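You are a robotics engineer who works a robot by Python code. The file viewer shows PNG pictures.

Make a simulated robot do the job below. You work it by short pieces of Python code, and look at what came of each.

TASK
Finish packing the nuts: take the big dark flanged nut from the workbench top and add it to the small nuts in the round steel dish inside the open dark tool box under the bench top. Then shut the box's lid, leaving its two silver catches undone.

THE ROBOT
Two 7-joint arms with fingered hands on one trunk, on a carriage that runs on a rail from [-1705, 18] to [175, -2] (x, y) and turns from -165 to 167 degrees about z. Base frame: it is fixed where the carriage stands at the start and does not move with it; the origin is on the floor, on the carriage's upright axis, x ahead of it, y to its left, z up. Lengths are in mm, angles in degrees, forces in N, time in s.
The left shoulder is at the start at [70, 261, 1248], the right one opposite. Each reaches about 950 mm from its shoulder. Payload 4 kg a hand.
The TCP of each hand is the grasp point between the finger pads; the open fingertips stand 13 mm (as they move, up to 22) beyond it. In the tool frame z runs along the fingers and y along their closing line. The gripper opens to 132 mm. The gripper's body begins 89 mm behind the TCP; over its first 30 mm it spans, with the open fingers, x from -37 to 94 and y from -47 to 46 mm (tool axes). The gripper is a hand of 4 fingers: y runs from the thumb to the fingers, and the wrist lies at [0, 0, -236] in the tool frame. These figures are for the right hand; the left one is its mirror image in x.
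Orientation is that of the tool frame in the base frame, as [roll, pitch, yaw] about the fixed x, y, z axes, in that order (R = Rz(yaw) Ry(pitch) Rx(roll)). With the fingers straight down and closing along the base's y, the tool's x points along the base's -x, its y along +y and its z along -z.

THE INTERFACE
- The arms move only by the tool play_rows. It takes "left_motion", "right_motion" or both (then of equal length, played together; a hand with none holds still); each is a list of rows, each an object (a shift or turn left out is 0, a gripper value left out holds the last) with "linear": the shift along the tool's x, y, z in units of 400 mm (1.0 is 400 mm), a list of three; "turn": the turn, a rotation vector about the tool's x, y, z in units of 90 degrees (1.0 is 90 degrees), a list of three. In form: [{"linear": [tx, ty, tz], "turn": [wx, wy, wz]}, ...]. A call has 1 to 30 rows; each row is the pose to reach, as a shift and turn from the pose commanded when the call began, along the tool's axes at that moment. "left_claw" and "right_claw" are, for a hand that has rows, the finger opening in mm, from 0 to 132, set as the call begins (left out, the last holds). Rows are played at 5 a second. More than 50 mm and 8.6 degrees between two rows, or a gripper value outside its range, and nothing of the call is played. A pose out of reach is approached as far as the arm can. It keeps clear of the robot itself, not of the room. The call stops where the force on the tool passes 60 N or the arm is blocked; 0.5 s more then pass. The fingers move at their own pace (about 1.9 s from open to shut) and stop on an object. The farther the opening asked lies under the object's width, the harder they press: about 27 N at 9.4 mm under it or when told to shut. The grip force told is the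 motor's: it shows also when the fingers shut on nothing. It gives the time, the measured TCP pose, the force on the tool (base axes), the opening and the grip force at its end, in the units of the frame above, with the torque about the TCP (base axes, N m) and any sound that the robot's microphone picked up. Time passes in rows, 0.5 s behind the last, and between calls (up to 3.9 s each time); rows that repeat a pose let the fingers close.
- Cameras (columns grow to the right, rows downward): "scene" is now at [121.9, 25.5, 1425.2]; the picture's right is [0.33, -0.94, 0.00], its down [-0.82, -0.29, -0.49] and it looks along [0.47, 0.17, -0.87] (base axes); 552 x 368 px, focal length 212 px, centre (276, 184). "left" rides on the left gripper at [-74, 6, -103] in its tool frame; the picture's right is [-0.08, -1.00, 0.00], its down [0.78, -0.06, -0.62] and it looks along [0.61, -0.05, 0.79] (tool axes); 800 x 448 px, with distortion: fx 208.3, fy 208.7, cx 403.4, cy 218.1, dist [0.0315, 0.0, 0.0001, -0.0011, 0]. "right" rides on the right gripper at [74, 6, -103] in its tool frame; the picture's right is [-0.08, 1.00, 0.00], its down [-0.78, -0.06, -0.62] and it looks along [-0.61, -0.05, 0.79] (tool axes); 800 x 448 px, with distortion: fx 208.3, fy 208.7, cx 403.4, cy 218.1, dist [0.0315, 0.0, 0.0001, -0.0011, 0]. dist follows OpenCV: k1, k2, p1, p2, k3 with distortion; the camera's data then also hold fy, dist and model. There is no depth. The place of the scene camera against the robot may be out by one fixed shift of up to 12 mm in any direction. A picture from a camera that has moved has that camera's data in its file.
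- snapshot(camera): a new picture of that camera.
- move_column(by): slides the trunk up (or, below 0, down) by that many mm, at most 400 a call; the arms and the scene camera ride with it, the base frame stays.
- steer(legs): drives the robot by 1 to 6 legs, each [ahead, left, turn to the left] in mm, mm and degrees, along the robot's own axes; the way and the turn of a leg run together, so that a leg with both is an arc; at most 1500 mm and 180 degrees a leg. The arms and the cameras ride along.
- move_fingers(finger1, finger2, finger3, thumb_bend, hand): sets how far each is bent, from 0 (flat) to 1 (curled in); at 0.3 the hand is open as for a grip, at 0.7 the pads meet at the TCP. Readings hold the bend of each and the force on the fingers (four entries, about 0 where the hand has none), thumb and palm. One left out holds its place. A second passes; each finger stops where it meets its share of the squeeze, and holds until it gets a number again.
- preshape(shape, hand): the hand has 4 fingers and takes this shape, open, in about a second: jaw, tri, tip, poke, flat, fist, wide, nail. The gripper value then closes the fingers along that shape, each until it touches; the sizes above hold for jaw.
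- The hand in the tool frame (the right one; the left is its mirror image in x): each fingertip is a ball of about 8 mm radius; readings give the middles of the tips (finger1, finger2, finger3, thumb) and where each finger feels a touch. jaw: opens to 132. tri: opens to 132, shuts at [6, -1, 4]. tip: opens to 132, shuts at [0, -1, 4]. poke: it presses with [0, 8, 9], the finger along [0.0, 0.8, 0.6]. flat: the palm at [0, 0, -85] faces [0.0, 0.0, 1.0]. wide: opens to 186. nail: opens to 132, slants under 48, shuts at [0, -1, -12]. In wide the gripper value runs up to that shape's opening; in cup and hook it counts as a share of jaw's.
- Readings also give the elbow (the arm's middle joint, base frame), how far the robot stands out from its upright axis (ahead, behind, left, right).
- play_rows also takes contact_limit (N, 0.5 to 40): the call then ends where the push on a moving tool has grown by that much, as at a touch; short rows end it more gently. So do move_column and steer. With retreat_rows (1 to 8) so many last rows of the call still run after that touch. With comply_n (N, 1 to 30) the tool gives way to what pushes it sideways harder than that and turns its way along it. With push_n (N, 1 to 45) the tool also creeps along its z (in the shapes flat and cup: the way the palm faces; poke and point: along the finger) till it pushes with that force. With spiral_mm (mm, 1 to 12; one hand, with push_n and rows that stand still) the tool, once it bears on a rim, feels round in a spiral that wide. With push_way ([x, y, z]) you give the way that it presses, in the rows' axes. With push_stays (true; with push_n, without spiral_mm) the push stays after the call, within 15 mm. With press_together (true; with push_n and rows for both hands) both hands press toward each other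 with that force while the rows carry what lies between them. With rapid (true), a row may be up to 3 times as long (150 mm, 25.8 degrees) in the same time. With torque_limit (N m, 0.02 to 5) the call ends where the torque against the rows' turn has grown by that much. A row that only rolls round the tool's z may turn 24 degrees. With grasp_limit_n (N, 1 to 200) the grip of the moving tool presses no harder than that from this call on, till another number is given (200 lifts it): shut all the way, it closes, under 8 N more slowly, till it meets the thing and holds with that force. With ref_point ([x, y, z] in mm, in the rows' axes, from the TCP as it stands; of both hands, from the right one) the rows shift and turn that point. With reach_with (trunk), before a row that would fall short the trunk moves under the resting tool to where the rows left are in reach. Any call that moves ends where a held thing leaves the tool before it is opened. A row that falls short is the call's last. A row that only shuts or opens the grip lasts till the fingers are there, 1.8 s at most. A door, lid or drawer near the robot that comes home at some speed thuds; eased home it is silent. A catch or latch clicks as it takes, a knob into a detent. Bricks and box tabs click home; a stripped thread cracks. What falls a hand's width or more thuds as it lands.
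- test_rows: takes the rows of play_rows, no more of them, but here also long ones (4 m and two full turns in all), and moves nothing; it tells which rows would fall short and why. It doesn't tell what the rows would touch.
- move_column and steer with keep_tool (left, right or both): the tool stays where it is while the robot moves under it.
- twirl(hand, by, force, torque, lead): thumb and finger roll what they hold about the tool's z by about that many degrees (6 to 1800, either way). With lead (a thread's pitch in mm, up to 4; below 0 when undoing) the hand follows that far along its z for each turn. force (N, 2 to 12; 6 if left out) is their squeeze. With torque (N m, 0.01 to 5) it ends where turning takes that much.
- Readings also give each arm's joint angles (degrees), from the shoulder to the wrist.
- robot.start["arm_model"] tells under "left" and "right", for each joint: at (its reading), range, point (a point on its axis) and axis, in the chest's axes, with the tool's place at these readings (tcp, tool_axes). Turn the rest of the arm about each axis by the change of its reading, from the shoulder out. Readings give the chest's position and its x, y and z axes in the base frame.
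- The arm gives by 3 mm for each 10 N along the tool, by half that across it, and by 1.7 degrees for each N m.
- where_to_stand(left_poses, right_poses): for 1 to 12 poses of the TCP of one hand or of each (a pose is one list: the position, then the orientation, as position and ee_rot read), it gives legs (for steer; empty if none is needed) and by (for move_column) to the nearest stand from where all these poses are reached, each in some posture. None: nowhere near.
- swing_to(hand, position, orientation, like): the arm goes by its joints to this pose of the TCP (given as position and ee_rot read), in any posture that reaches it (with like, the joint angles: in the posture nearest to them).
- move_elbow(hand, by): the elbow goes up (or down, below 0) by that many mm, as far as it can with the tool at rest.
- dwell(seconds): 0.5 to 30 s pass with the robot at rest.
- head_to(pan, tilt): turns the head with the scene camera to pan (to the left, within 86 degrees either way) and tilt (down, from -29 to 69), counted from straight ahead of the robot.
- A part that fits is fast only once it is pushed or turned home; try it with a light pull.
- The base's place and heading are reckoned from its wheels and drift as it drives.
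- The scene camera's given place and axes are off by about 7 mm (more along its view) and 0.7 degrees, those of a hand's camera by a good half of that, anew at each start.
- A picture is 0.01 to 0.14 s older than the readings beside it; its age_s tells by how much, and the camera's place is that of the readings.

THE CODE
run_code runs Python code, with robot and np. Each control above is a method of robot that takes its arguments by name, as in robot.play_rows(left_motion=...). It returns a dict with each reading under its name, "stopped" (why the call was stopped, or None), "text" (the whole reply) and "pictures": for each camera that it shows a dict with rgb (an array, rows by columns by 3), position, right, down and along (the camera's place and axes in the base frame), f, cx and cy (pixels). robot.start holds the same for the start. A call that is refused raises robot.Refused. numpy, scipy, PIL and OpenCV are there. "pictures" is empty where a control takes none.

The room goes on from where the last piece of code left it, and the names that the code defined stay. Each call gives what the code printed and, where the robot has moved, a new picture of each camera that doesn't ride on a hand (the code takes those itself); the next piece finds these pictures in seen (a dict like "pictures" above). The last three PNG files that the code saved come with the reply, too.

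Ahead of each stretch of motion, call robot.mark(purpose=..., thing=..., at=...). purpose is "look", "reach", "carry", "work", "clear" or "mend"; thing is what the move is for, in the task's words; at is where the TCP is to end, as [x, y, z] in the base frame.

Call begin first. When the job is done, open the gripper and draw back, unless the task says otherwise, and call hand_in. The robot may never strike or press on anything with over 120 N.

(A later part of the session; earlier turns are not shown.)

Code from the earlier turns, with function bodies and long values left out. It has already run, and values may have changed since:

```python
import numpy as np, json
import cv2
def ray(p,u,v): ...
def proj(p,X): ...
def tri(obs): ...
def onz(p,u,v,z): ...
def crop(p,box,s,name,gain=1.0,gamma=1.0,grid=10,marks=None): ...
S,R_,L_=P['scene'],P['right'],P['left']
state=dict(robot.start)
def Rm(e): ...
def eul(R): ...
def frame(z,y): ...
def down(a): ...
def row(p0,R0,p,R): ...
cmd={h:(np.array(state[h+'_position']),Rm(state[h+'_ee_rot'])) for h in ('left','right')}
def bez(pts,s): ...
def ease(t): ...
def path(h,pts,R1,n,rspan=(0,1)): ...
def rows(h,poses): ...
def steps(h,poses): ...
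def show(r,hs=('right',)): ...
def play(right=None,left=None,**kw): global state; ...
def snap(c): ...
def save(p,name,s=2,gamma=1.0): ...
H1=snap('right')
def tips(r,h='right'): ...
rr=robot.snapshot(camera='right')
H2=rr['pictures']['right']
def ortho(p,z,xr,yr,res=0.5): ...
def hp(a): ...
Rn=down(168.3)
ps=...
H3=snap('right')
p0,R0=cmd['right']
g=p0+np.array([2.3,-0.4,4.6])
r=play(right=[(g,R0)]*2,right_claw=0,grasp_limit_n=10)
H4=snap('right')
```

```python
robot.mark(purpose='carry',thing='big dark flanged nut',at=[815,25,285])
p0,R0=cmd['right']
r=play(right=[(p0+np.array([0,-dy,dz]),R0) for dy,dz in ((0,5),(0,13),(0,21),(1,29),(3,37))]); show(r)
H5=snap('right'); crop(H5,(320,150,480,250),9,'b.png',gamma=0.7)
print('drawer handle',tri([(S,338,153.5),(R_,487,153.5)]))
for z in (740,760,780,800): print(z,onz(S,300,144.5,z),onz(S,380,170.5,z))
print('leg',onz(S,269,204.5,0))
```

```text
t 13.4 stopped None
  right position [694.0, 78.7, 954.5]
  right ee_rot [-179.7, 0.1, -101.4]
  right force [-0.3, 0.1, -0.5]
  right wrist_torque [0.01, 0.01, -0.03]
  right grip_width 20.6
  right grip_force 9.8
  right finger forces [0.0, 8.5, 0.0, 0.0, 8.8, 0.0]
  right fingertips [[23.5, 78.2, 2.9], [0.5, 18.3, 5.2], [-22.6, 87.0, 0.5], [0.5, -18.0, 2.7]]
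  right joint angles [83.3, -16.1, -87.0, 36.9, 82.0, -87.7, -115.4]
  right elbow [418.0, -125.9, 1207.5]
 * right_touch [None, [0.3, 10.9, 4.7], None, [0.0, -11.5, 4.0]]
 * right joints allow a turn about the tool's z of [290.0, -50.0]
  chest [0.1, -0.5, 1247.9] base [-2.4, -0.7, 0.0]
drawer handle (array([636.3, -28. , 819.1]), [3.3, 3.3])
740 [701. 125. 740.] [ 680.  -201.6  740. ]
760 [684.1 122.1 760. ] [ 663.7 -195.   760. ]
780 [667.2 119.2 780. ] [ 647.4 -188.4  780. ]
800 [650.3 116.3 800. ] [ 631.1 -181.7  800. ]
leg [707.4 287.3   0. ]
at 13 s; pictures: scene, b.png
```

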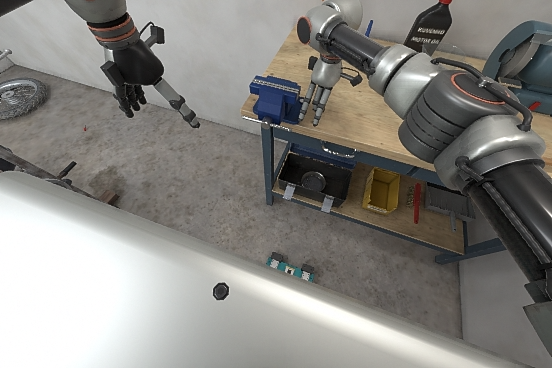

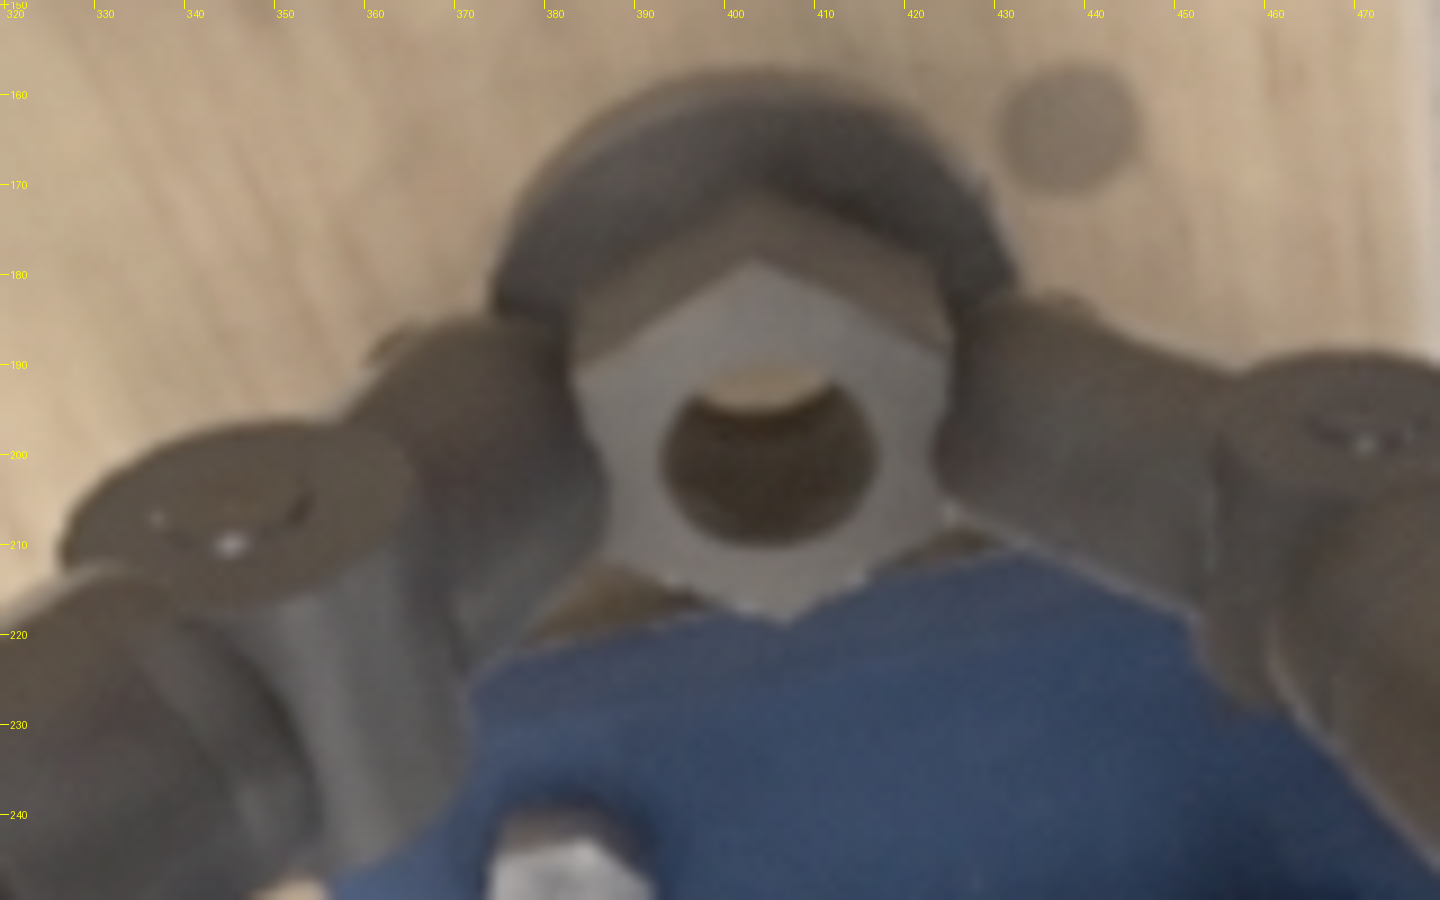

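```python
pr=path('right',[[690,30,1020],[600,-10,1040],[510,-10,1045]],down(90),15,rspan=(0.05,1))
print(steps('right',pr)); t_=robot.test_rows(right_motion=rows('right',pr)); print(t_['text'])
if 'every row is in reach' in t_['text']:
    r=play(right=pr); show(r)
    H6=snap('right'); save(H6,'a.png',gamma=0.8)
    print(r['stands out'])
```

```text
(np.float64(21.58936373813438), np.float64(7.354411349146794))
every row is in reach
right fingertips at the last pose, as now bent (base frame): [[488.0, 69.0, 1042.0], [511.0, 9.0, 1040.0], [534.0, 78.0, 1044.0], [511.0, -27.0, 1042.0]]
t 16.9 stopped None
  right position [509.7, -9.6, 1044.7]
  right ee_rot [-179.8, -0.6, 179.6]
  right force [-0.1, 0.2, -0.1]
  right wrist_torque [-0.03, 0.01, -0.01]
  right grip_width 20.9
  right grip_force 9.9
  right finger forces [0.0, 8.8, 0.0, 0.0, 9.1, 0.0]
  right fingertips [[23.3, 77.4, 4.0], [0.5, 18.3, 5.2], [-22.9, 79.1, 3.1], [0.5, -18.0, 2.7]]
  right joint angles [87.1, 17.1, -81.8, 110.6, 90.6, -97.9, 3.7]
  right elbow [435.4, -340.5, 1237.7]
 * right_touch [None, [0.3, 12.0, 3.9], None, [0.5, -10.8, 3.5]]
 * right joints allow a turn about the tool's z of [170.0, -170.0]
  chest [0.4, 0.0, 1250.0] base [-2.4, -0.7, 0.0]
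[551.0, 1916.0, 696.0, 402.0]
at 17 s; pictures: scene, a.png
```

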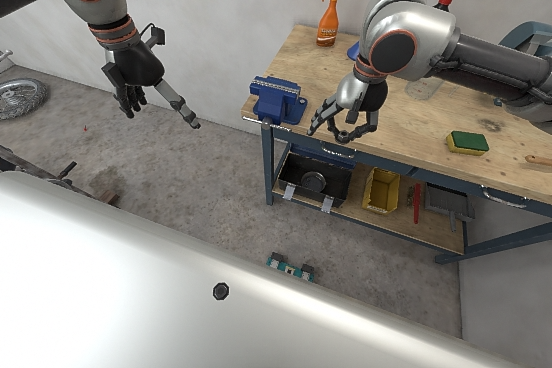

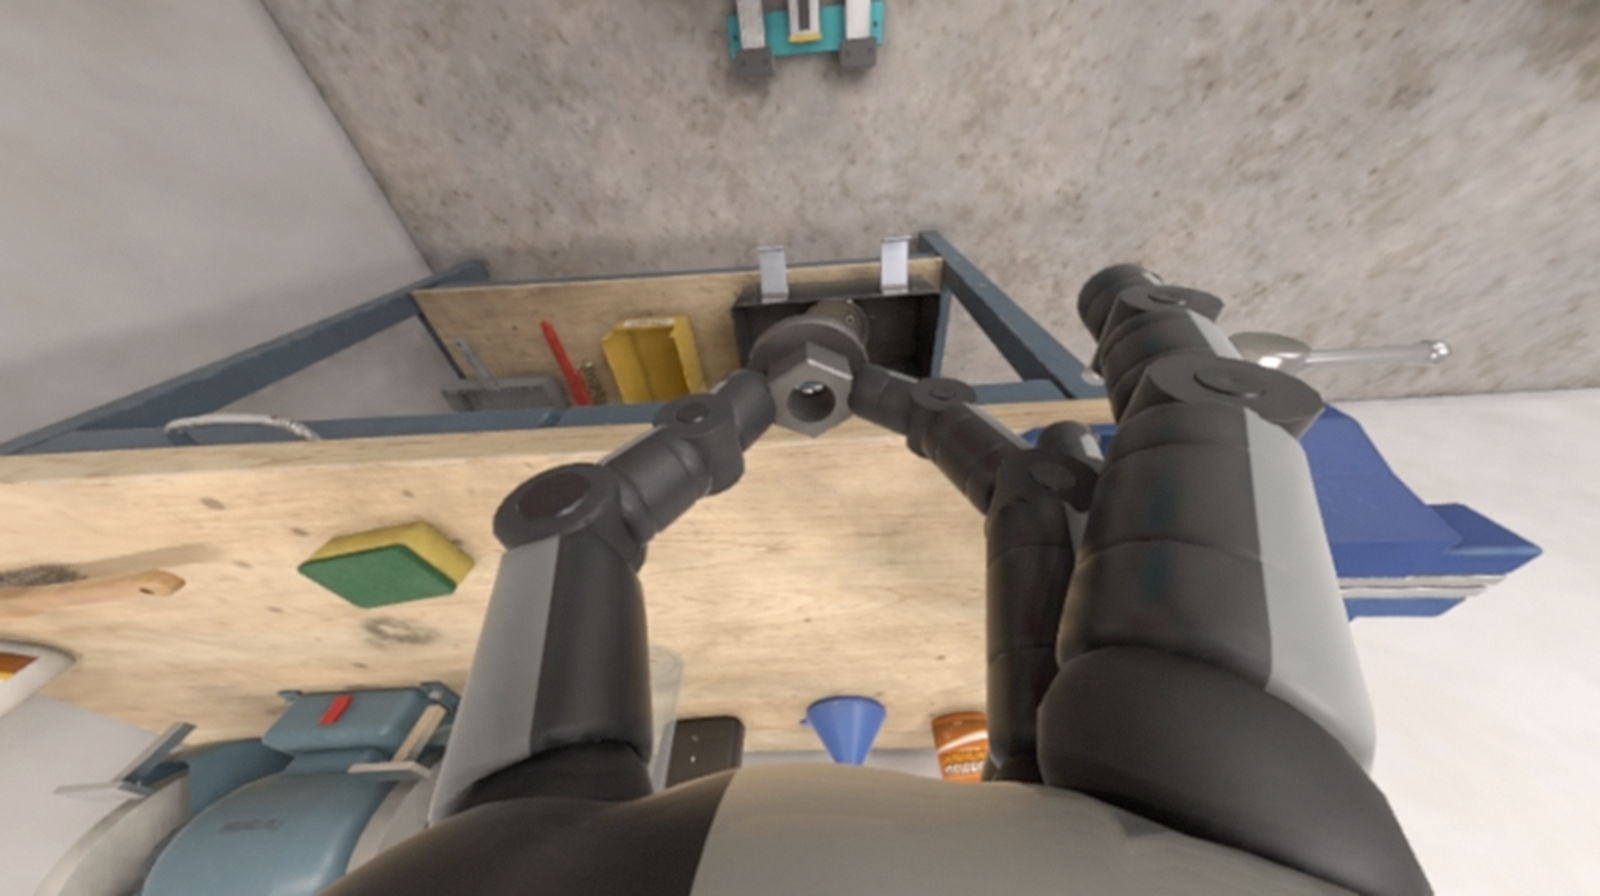

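```python
def sync(r):
    global state; state=r
    for h in ('left','right'): cmd[h]=(np.array(r[h+'_position']),Rm(r[h+'_ee_rot']))
r=robot.move_column(by=-400); print(r['stopped'],r['right_position'],r['right_force'])
H7=snap('right'); S1=snap('scene')
if not r['stopped']:
    r=robot.move_column(by=-220); show(r)
    robot.mark(purpose='look',thing='open dark tool box and its lid',at=r['right_position'])
    r=robot.head_to(pan=0,tilt=36); sync(r)
    H8=snap('right'); S2=snap('scene'); save(H7,'a.png',gamma=0.8); save(H8,'b.png',gamma=0.8); save(S2,'c.png',3,gamma=0.8)
```

```text
None [510.1, -9.6, 643.9] [-0.1, 0.0, -0.3]
t 25.2 stopped None
  right position [510.4, -9.7, 423.5]
  right ee_rot [-179.9, -0.5, 179.7]
  right force [0.6, -0.1, -0.2]
  right wrist_torque [0.02, 0.03, 0.0]
  right grip_width 20.8
  right grip_force 9.8
  right finger forces [0.0, 8.7, 0.0, 0.1, 9.0, 0.0]
  right fingertips [[23.3, 77.4, 4.0], [0.5, 18.3, 5.2], [-23.1, 78.0, 2.9], [0.5, -18.0, 2.7]]
  right joint angles [87.9, 17.2, -82.3, 110.6, 91.1, -97.4, 3.6]
  right elbow [433.1, -342.9, 617.5]
 * right_touch [None, [-0.1, 12.9, 5.0], None, [0.1, -11.1, 4.8]]
  chest [-0.5, 1.4, 628.5] base [-2.4, -0.7, 0.0]
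at 27 s; pictures: scene, a.png, b.png, c.png
```

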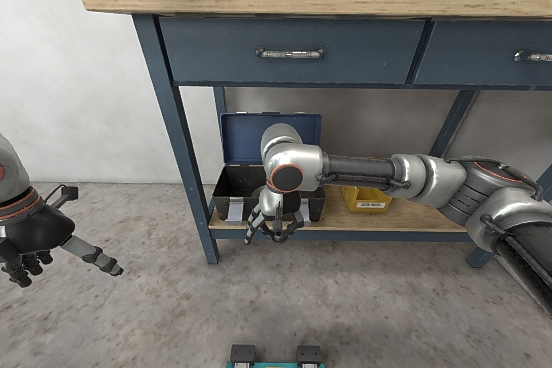

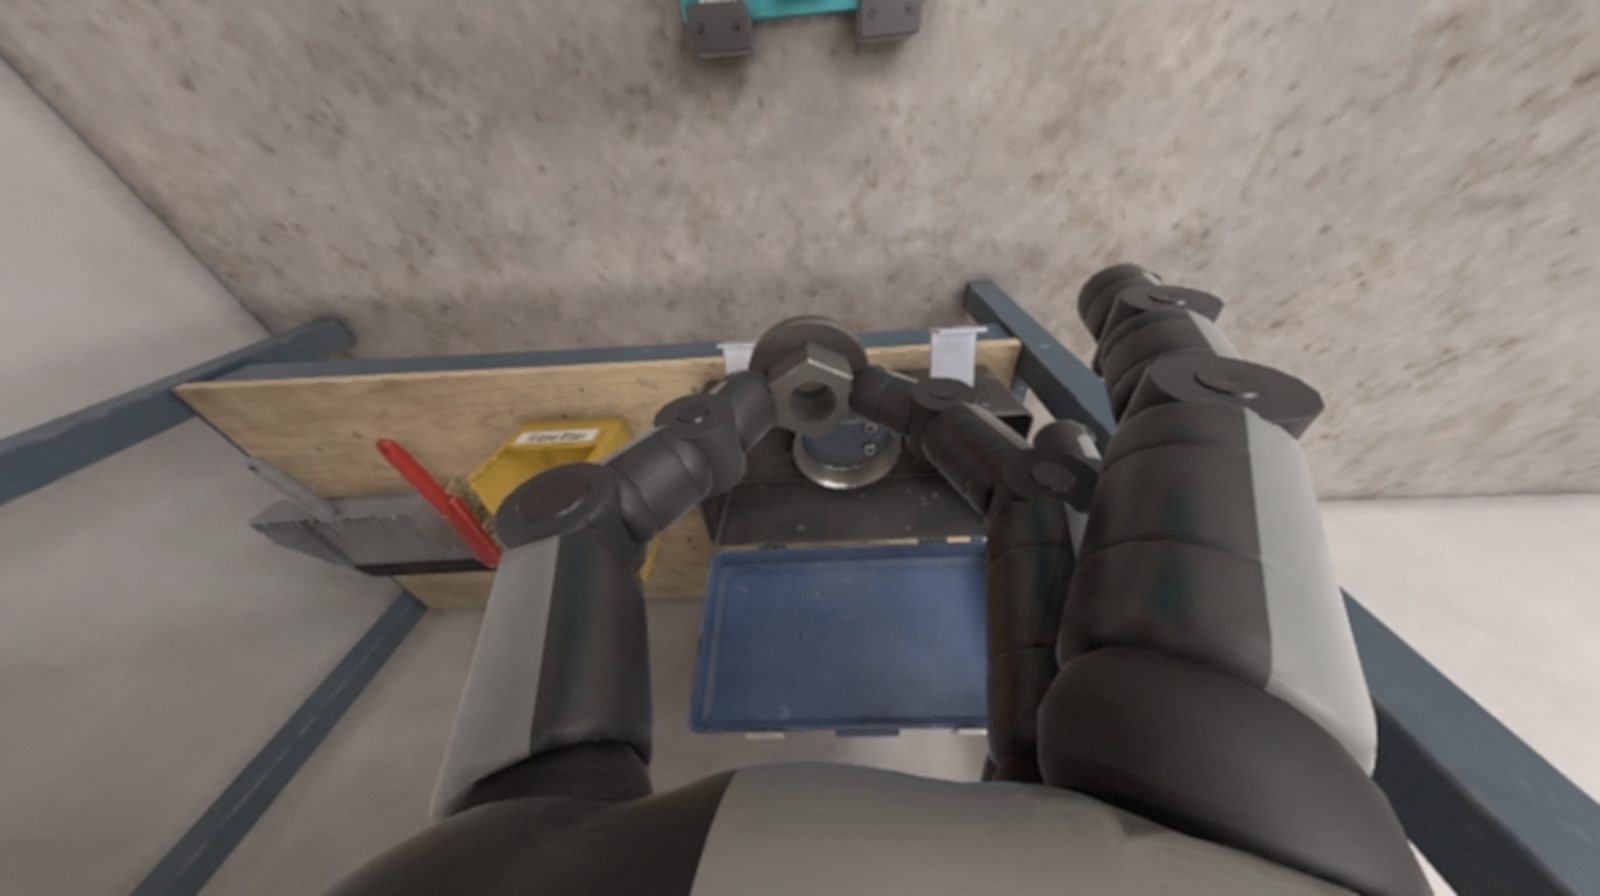

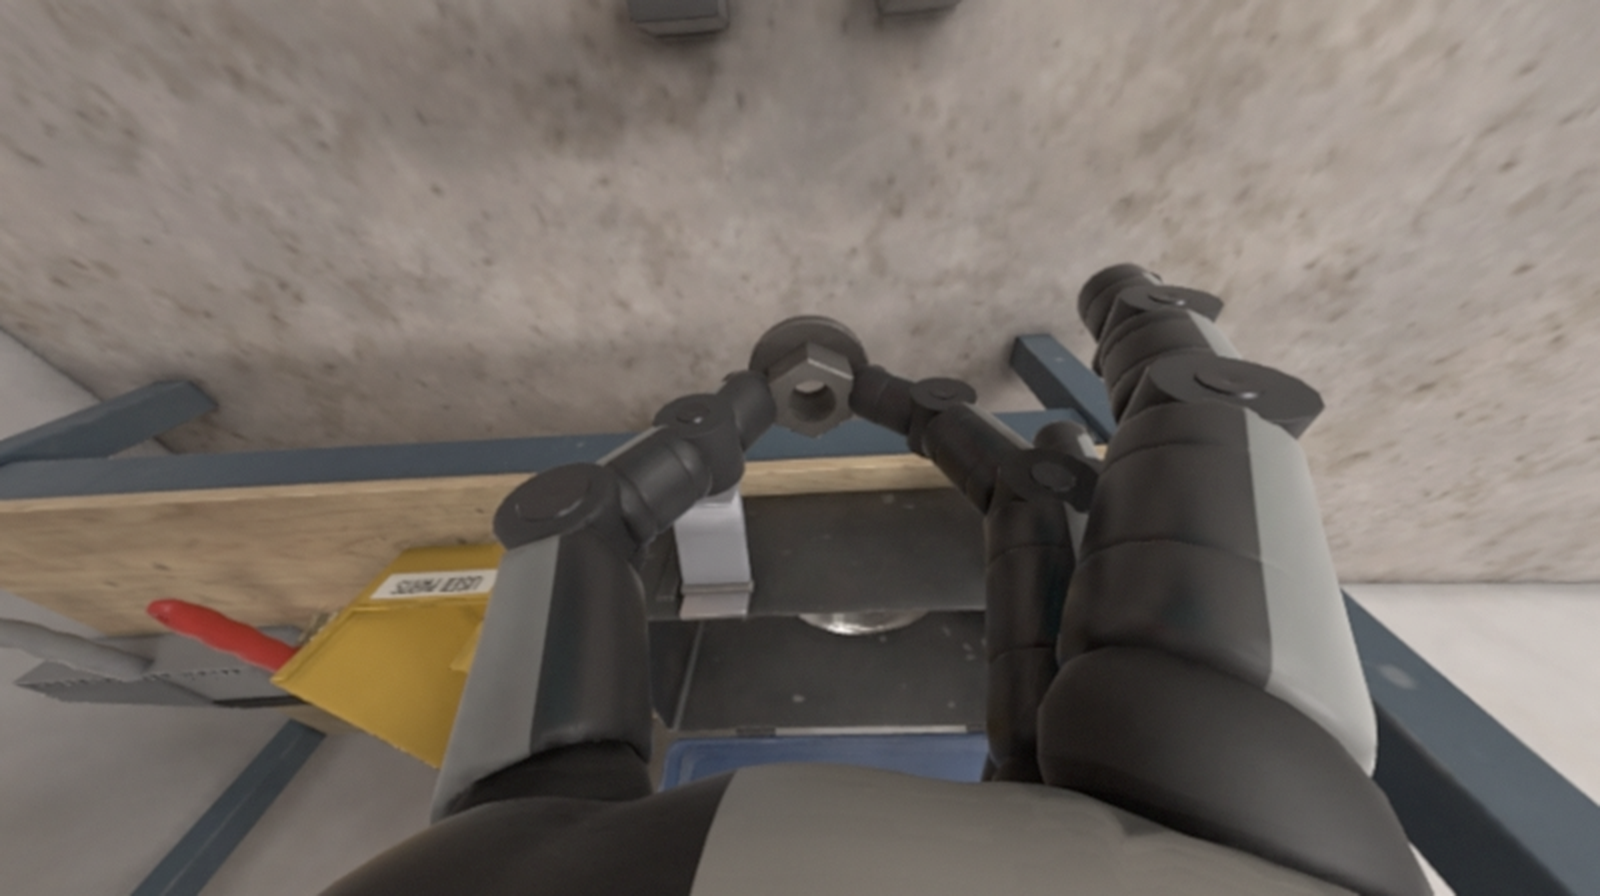

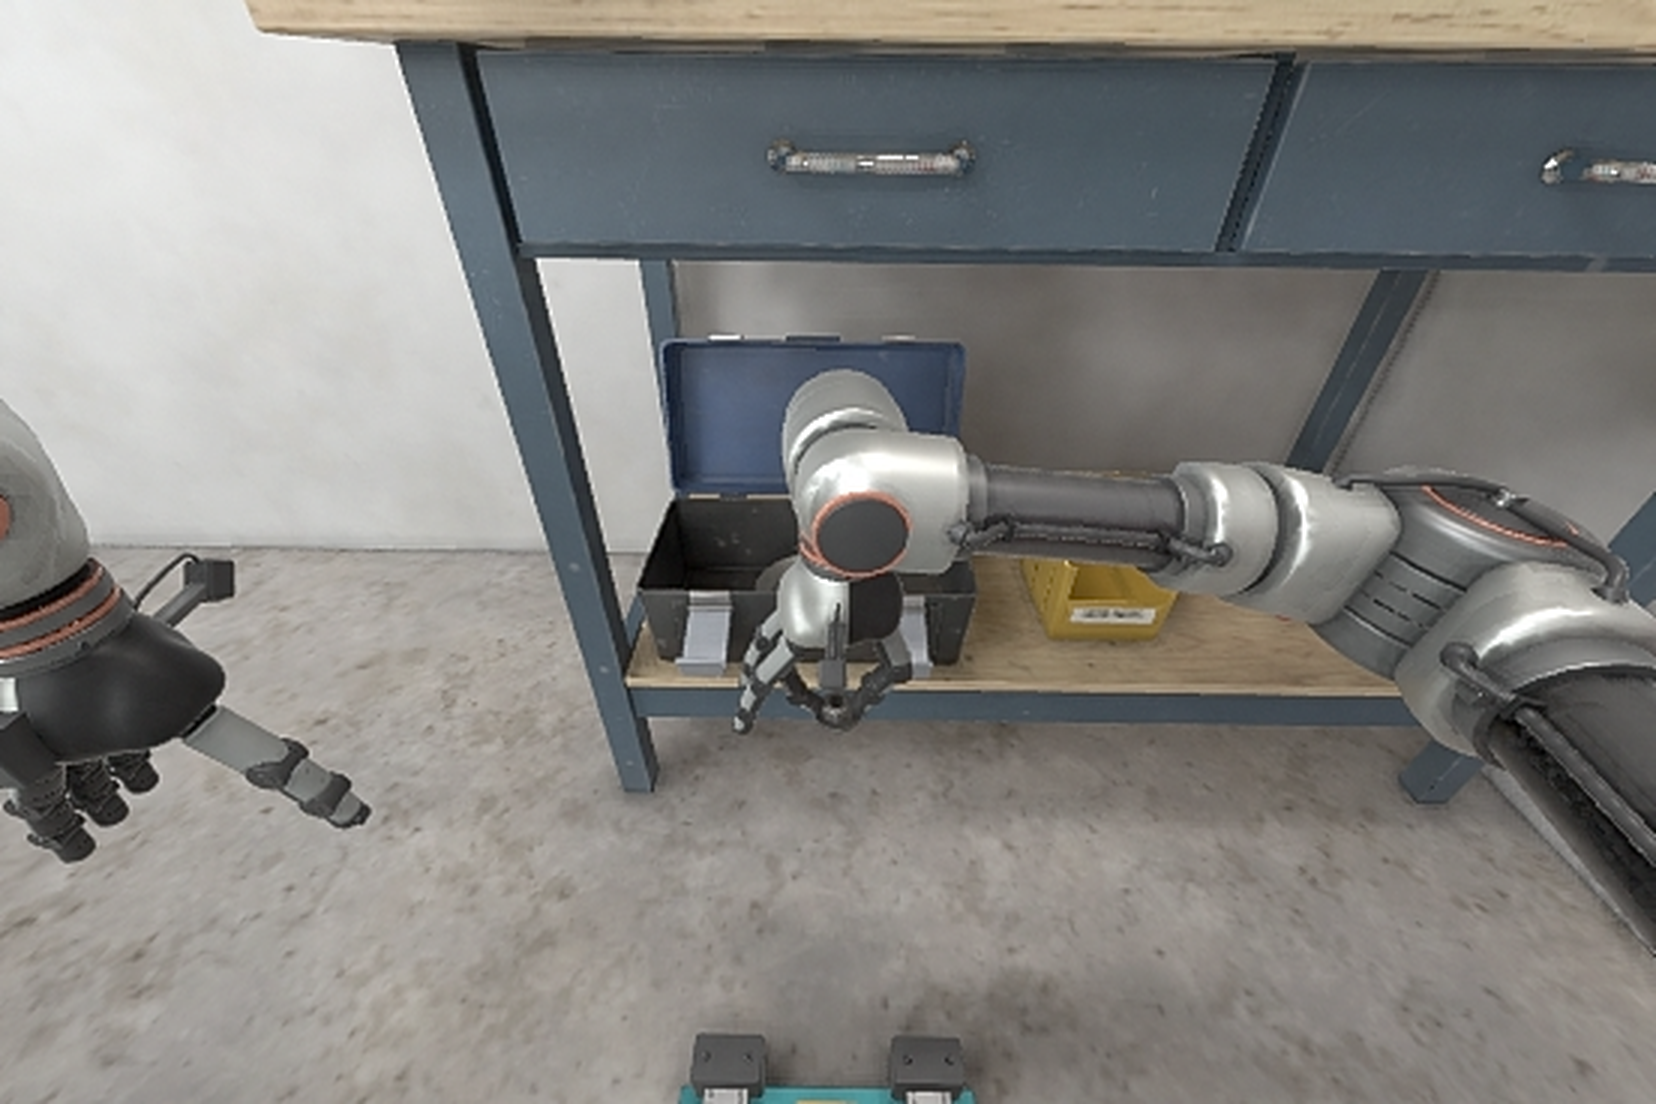

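```python
print(S2['position'],S1['position'],H7['position'],H8['position'])
crop(S2,(195,75,345,235),8,'a.png',gamma=0.7)
crop(H7,(335,150,535,380),6,'b.png',gamma=0.7)
save(S1,'c.png',3,gamma=0.8)
```

```text
[1.539e+02 1.000e-01 8.450e+02] [ 121.9   25.5 1027.5] [438.2  -1.9 748.8] [437.7  -0.7 527.4]
at 27 s; pictures: a.png, b.png, c.png
```

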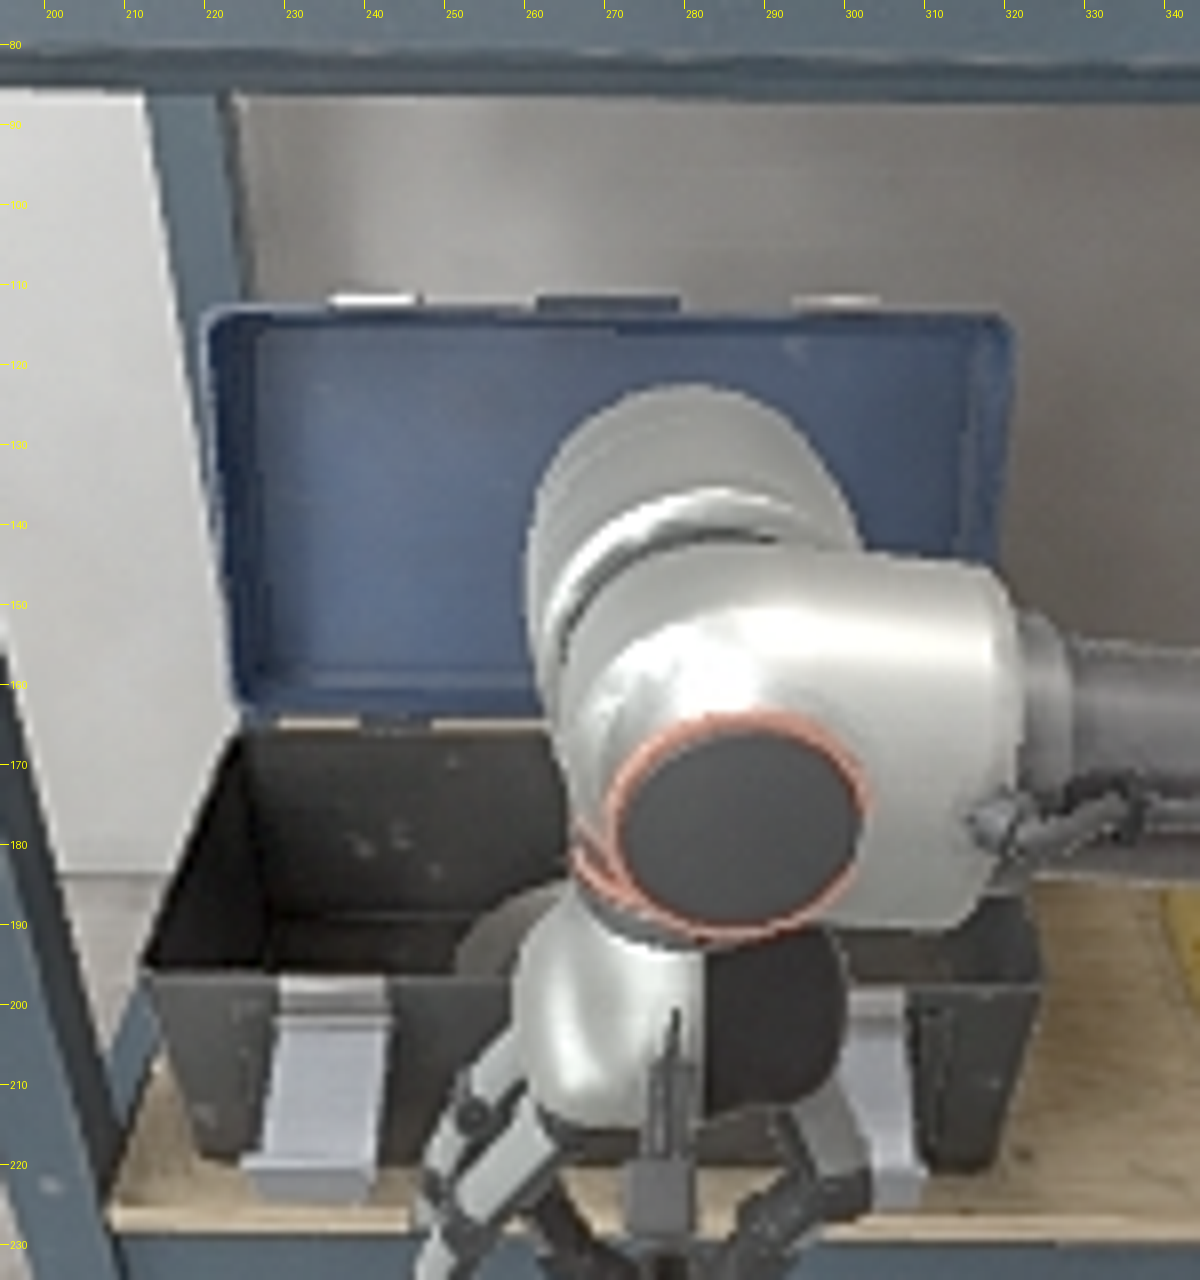

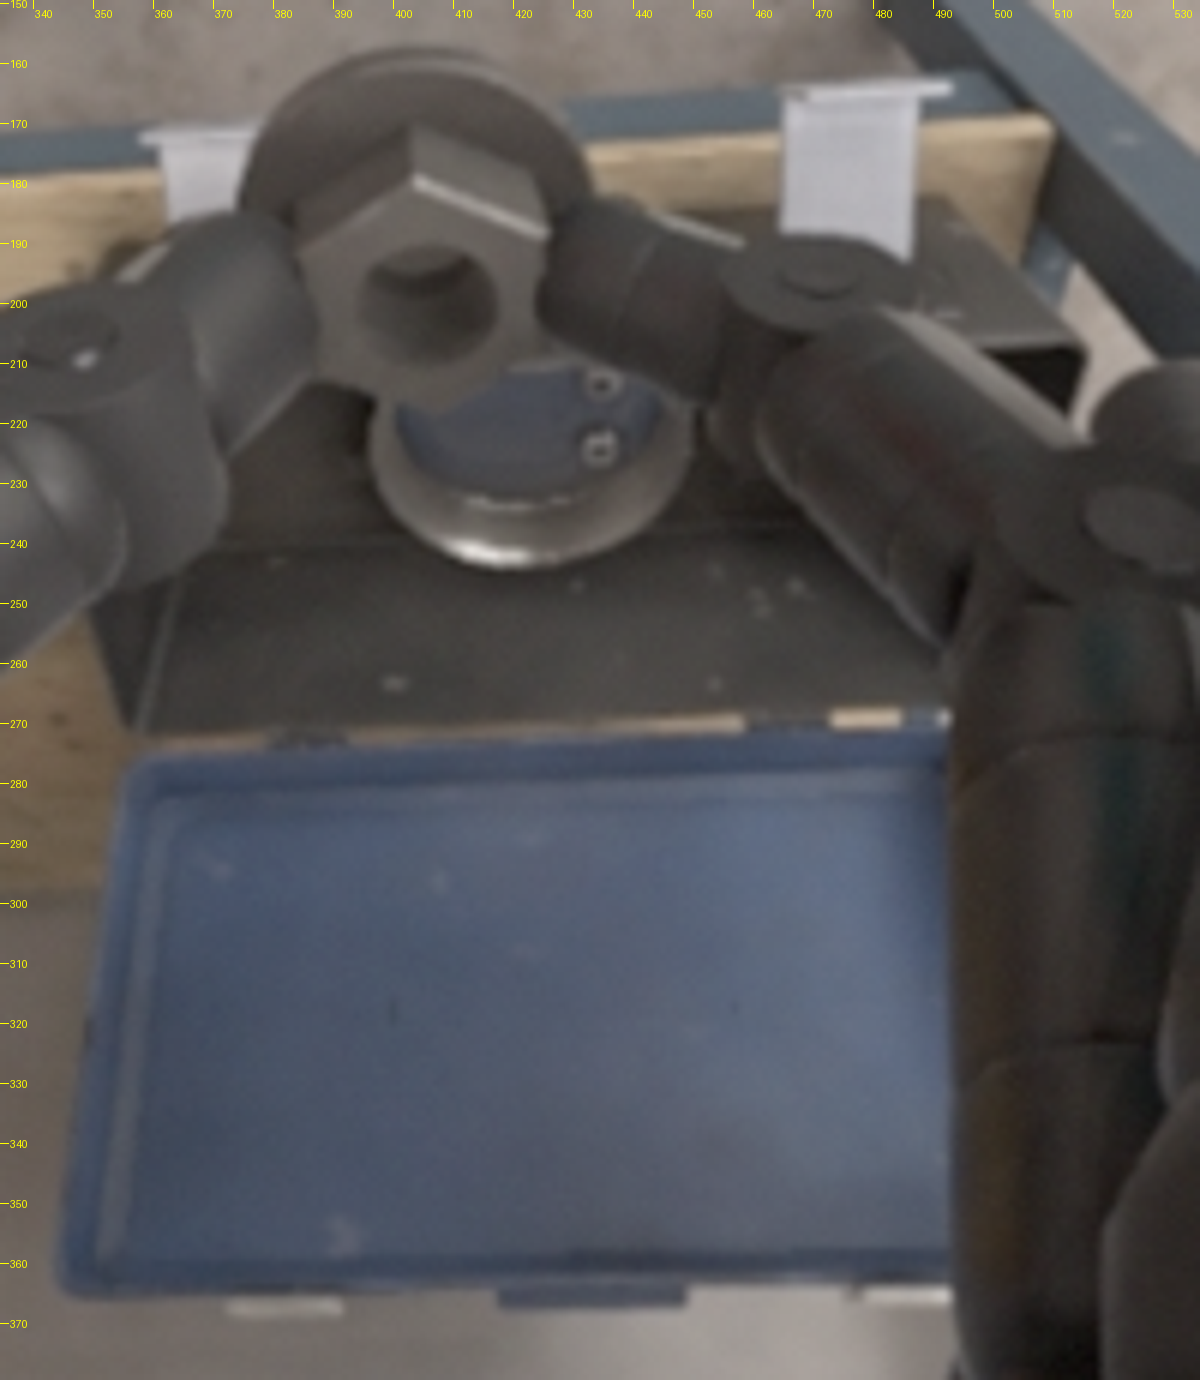

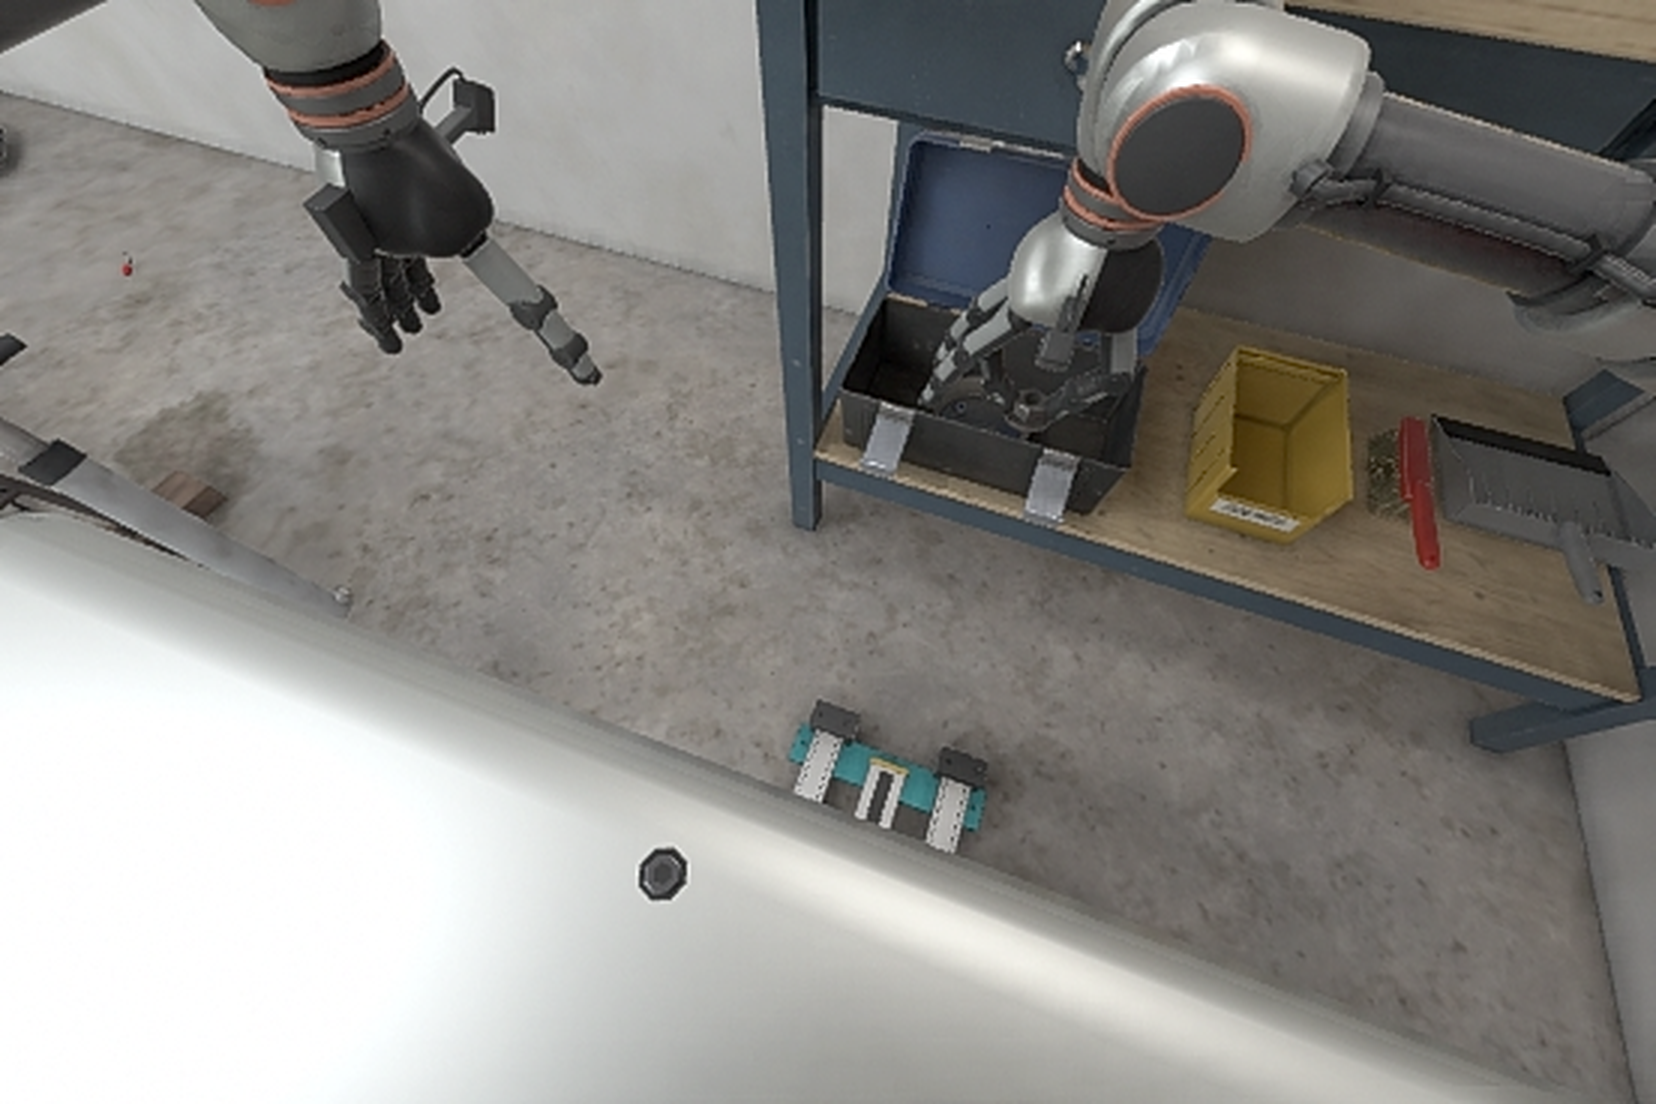

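```python
crop(S1,(255,25,405,185),8,'a.png',gamma=0.7)
crop(H8,(310,215,510,395),7,'b.png',gamma=0.7)
crop(H6,(355,105,495,205),9,'c.png',gamma=0.7)
```

```text
at 27 s; pictures: a.png, b.png, c.png
```

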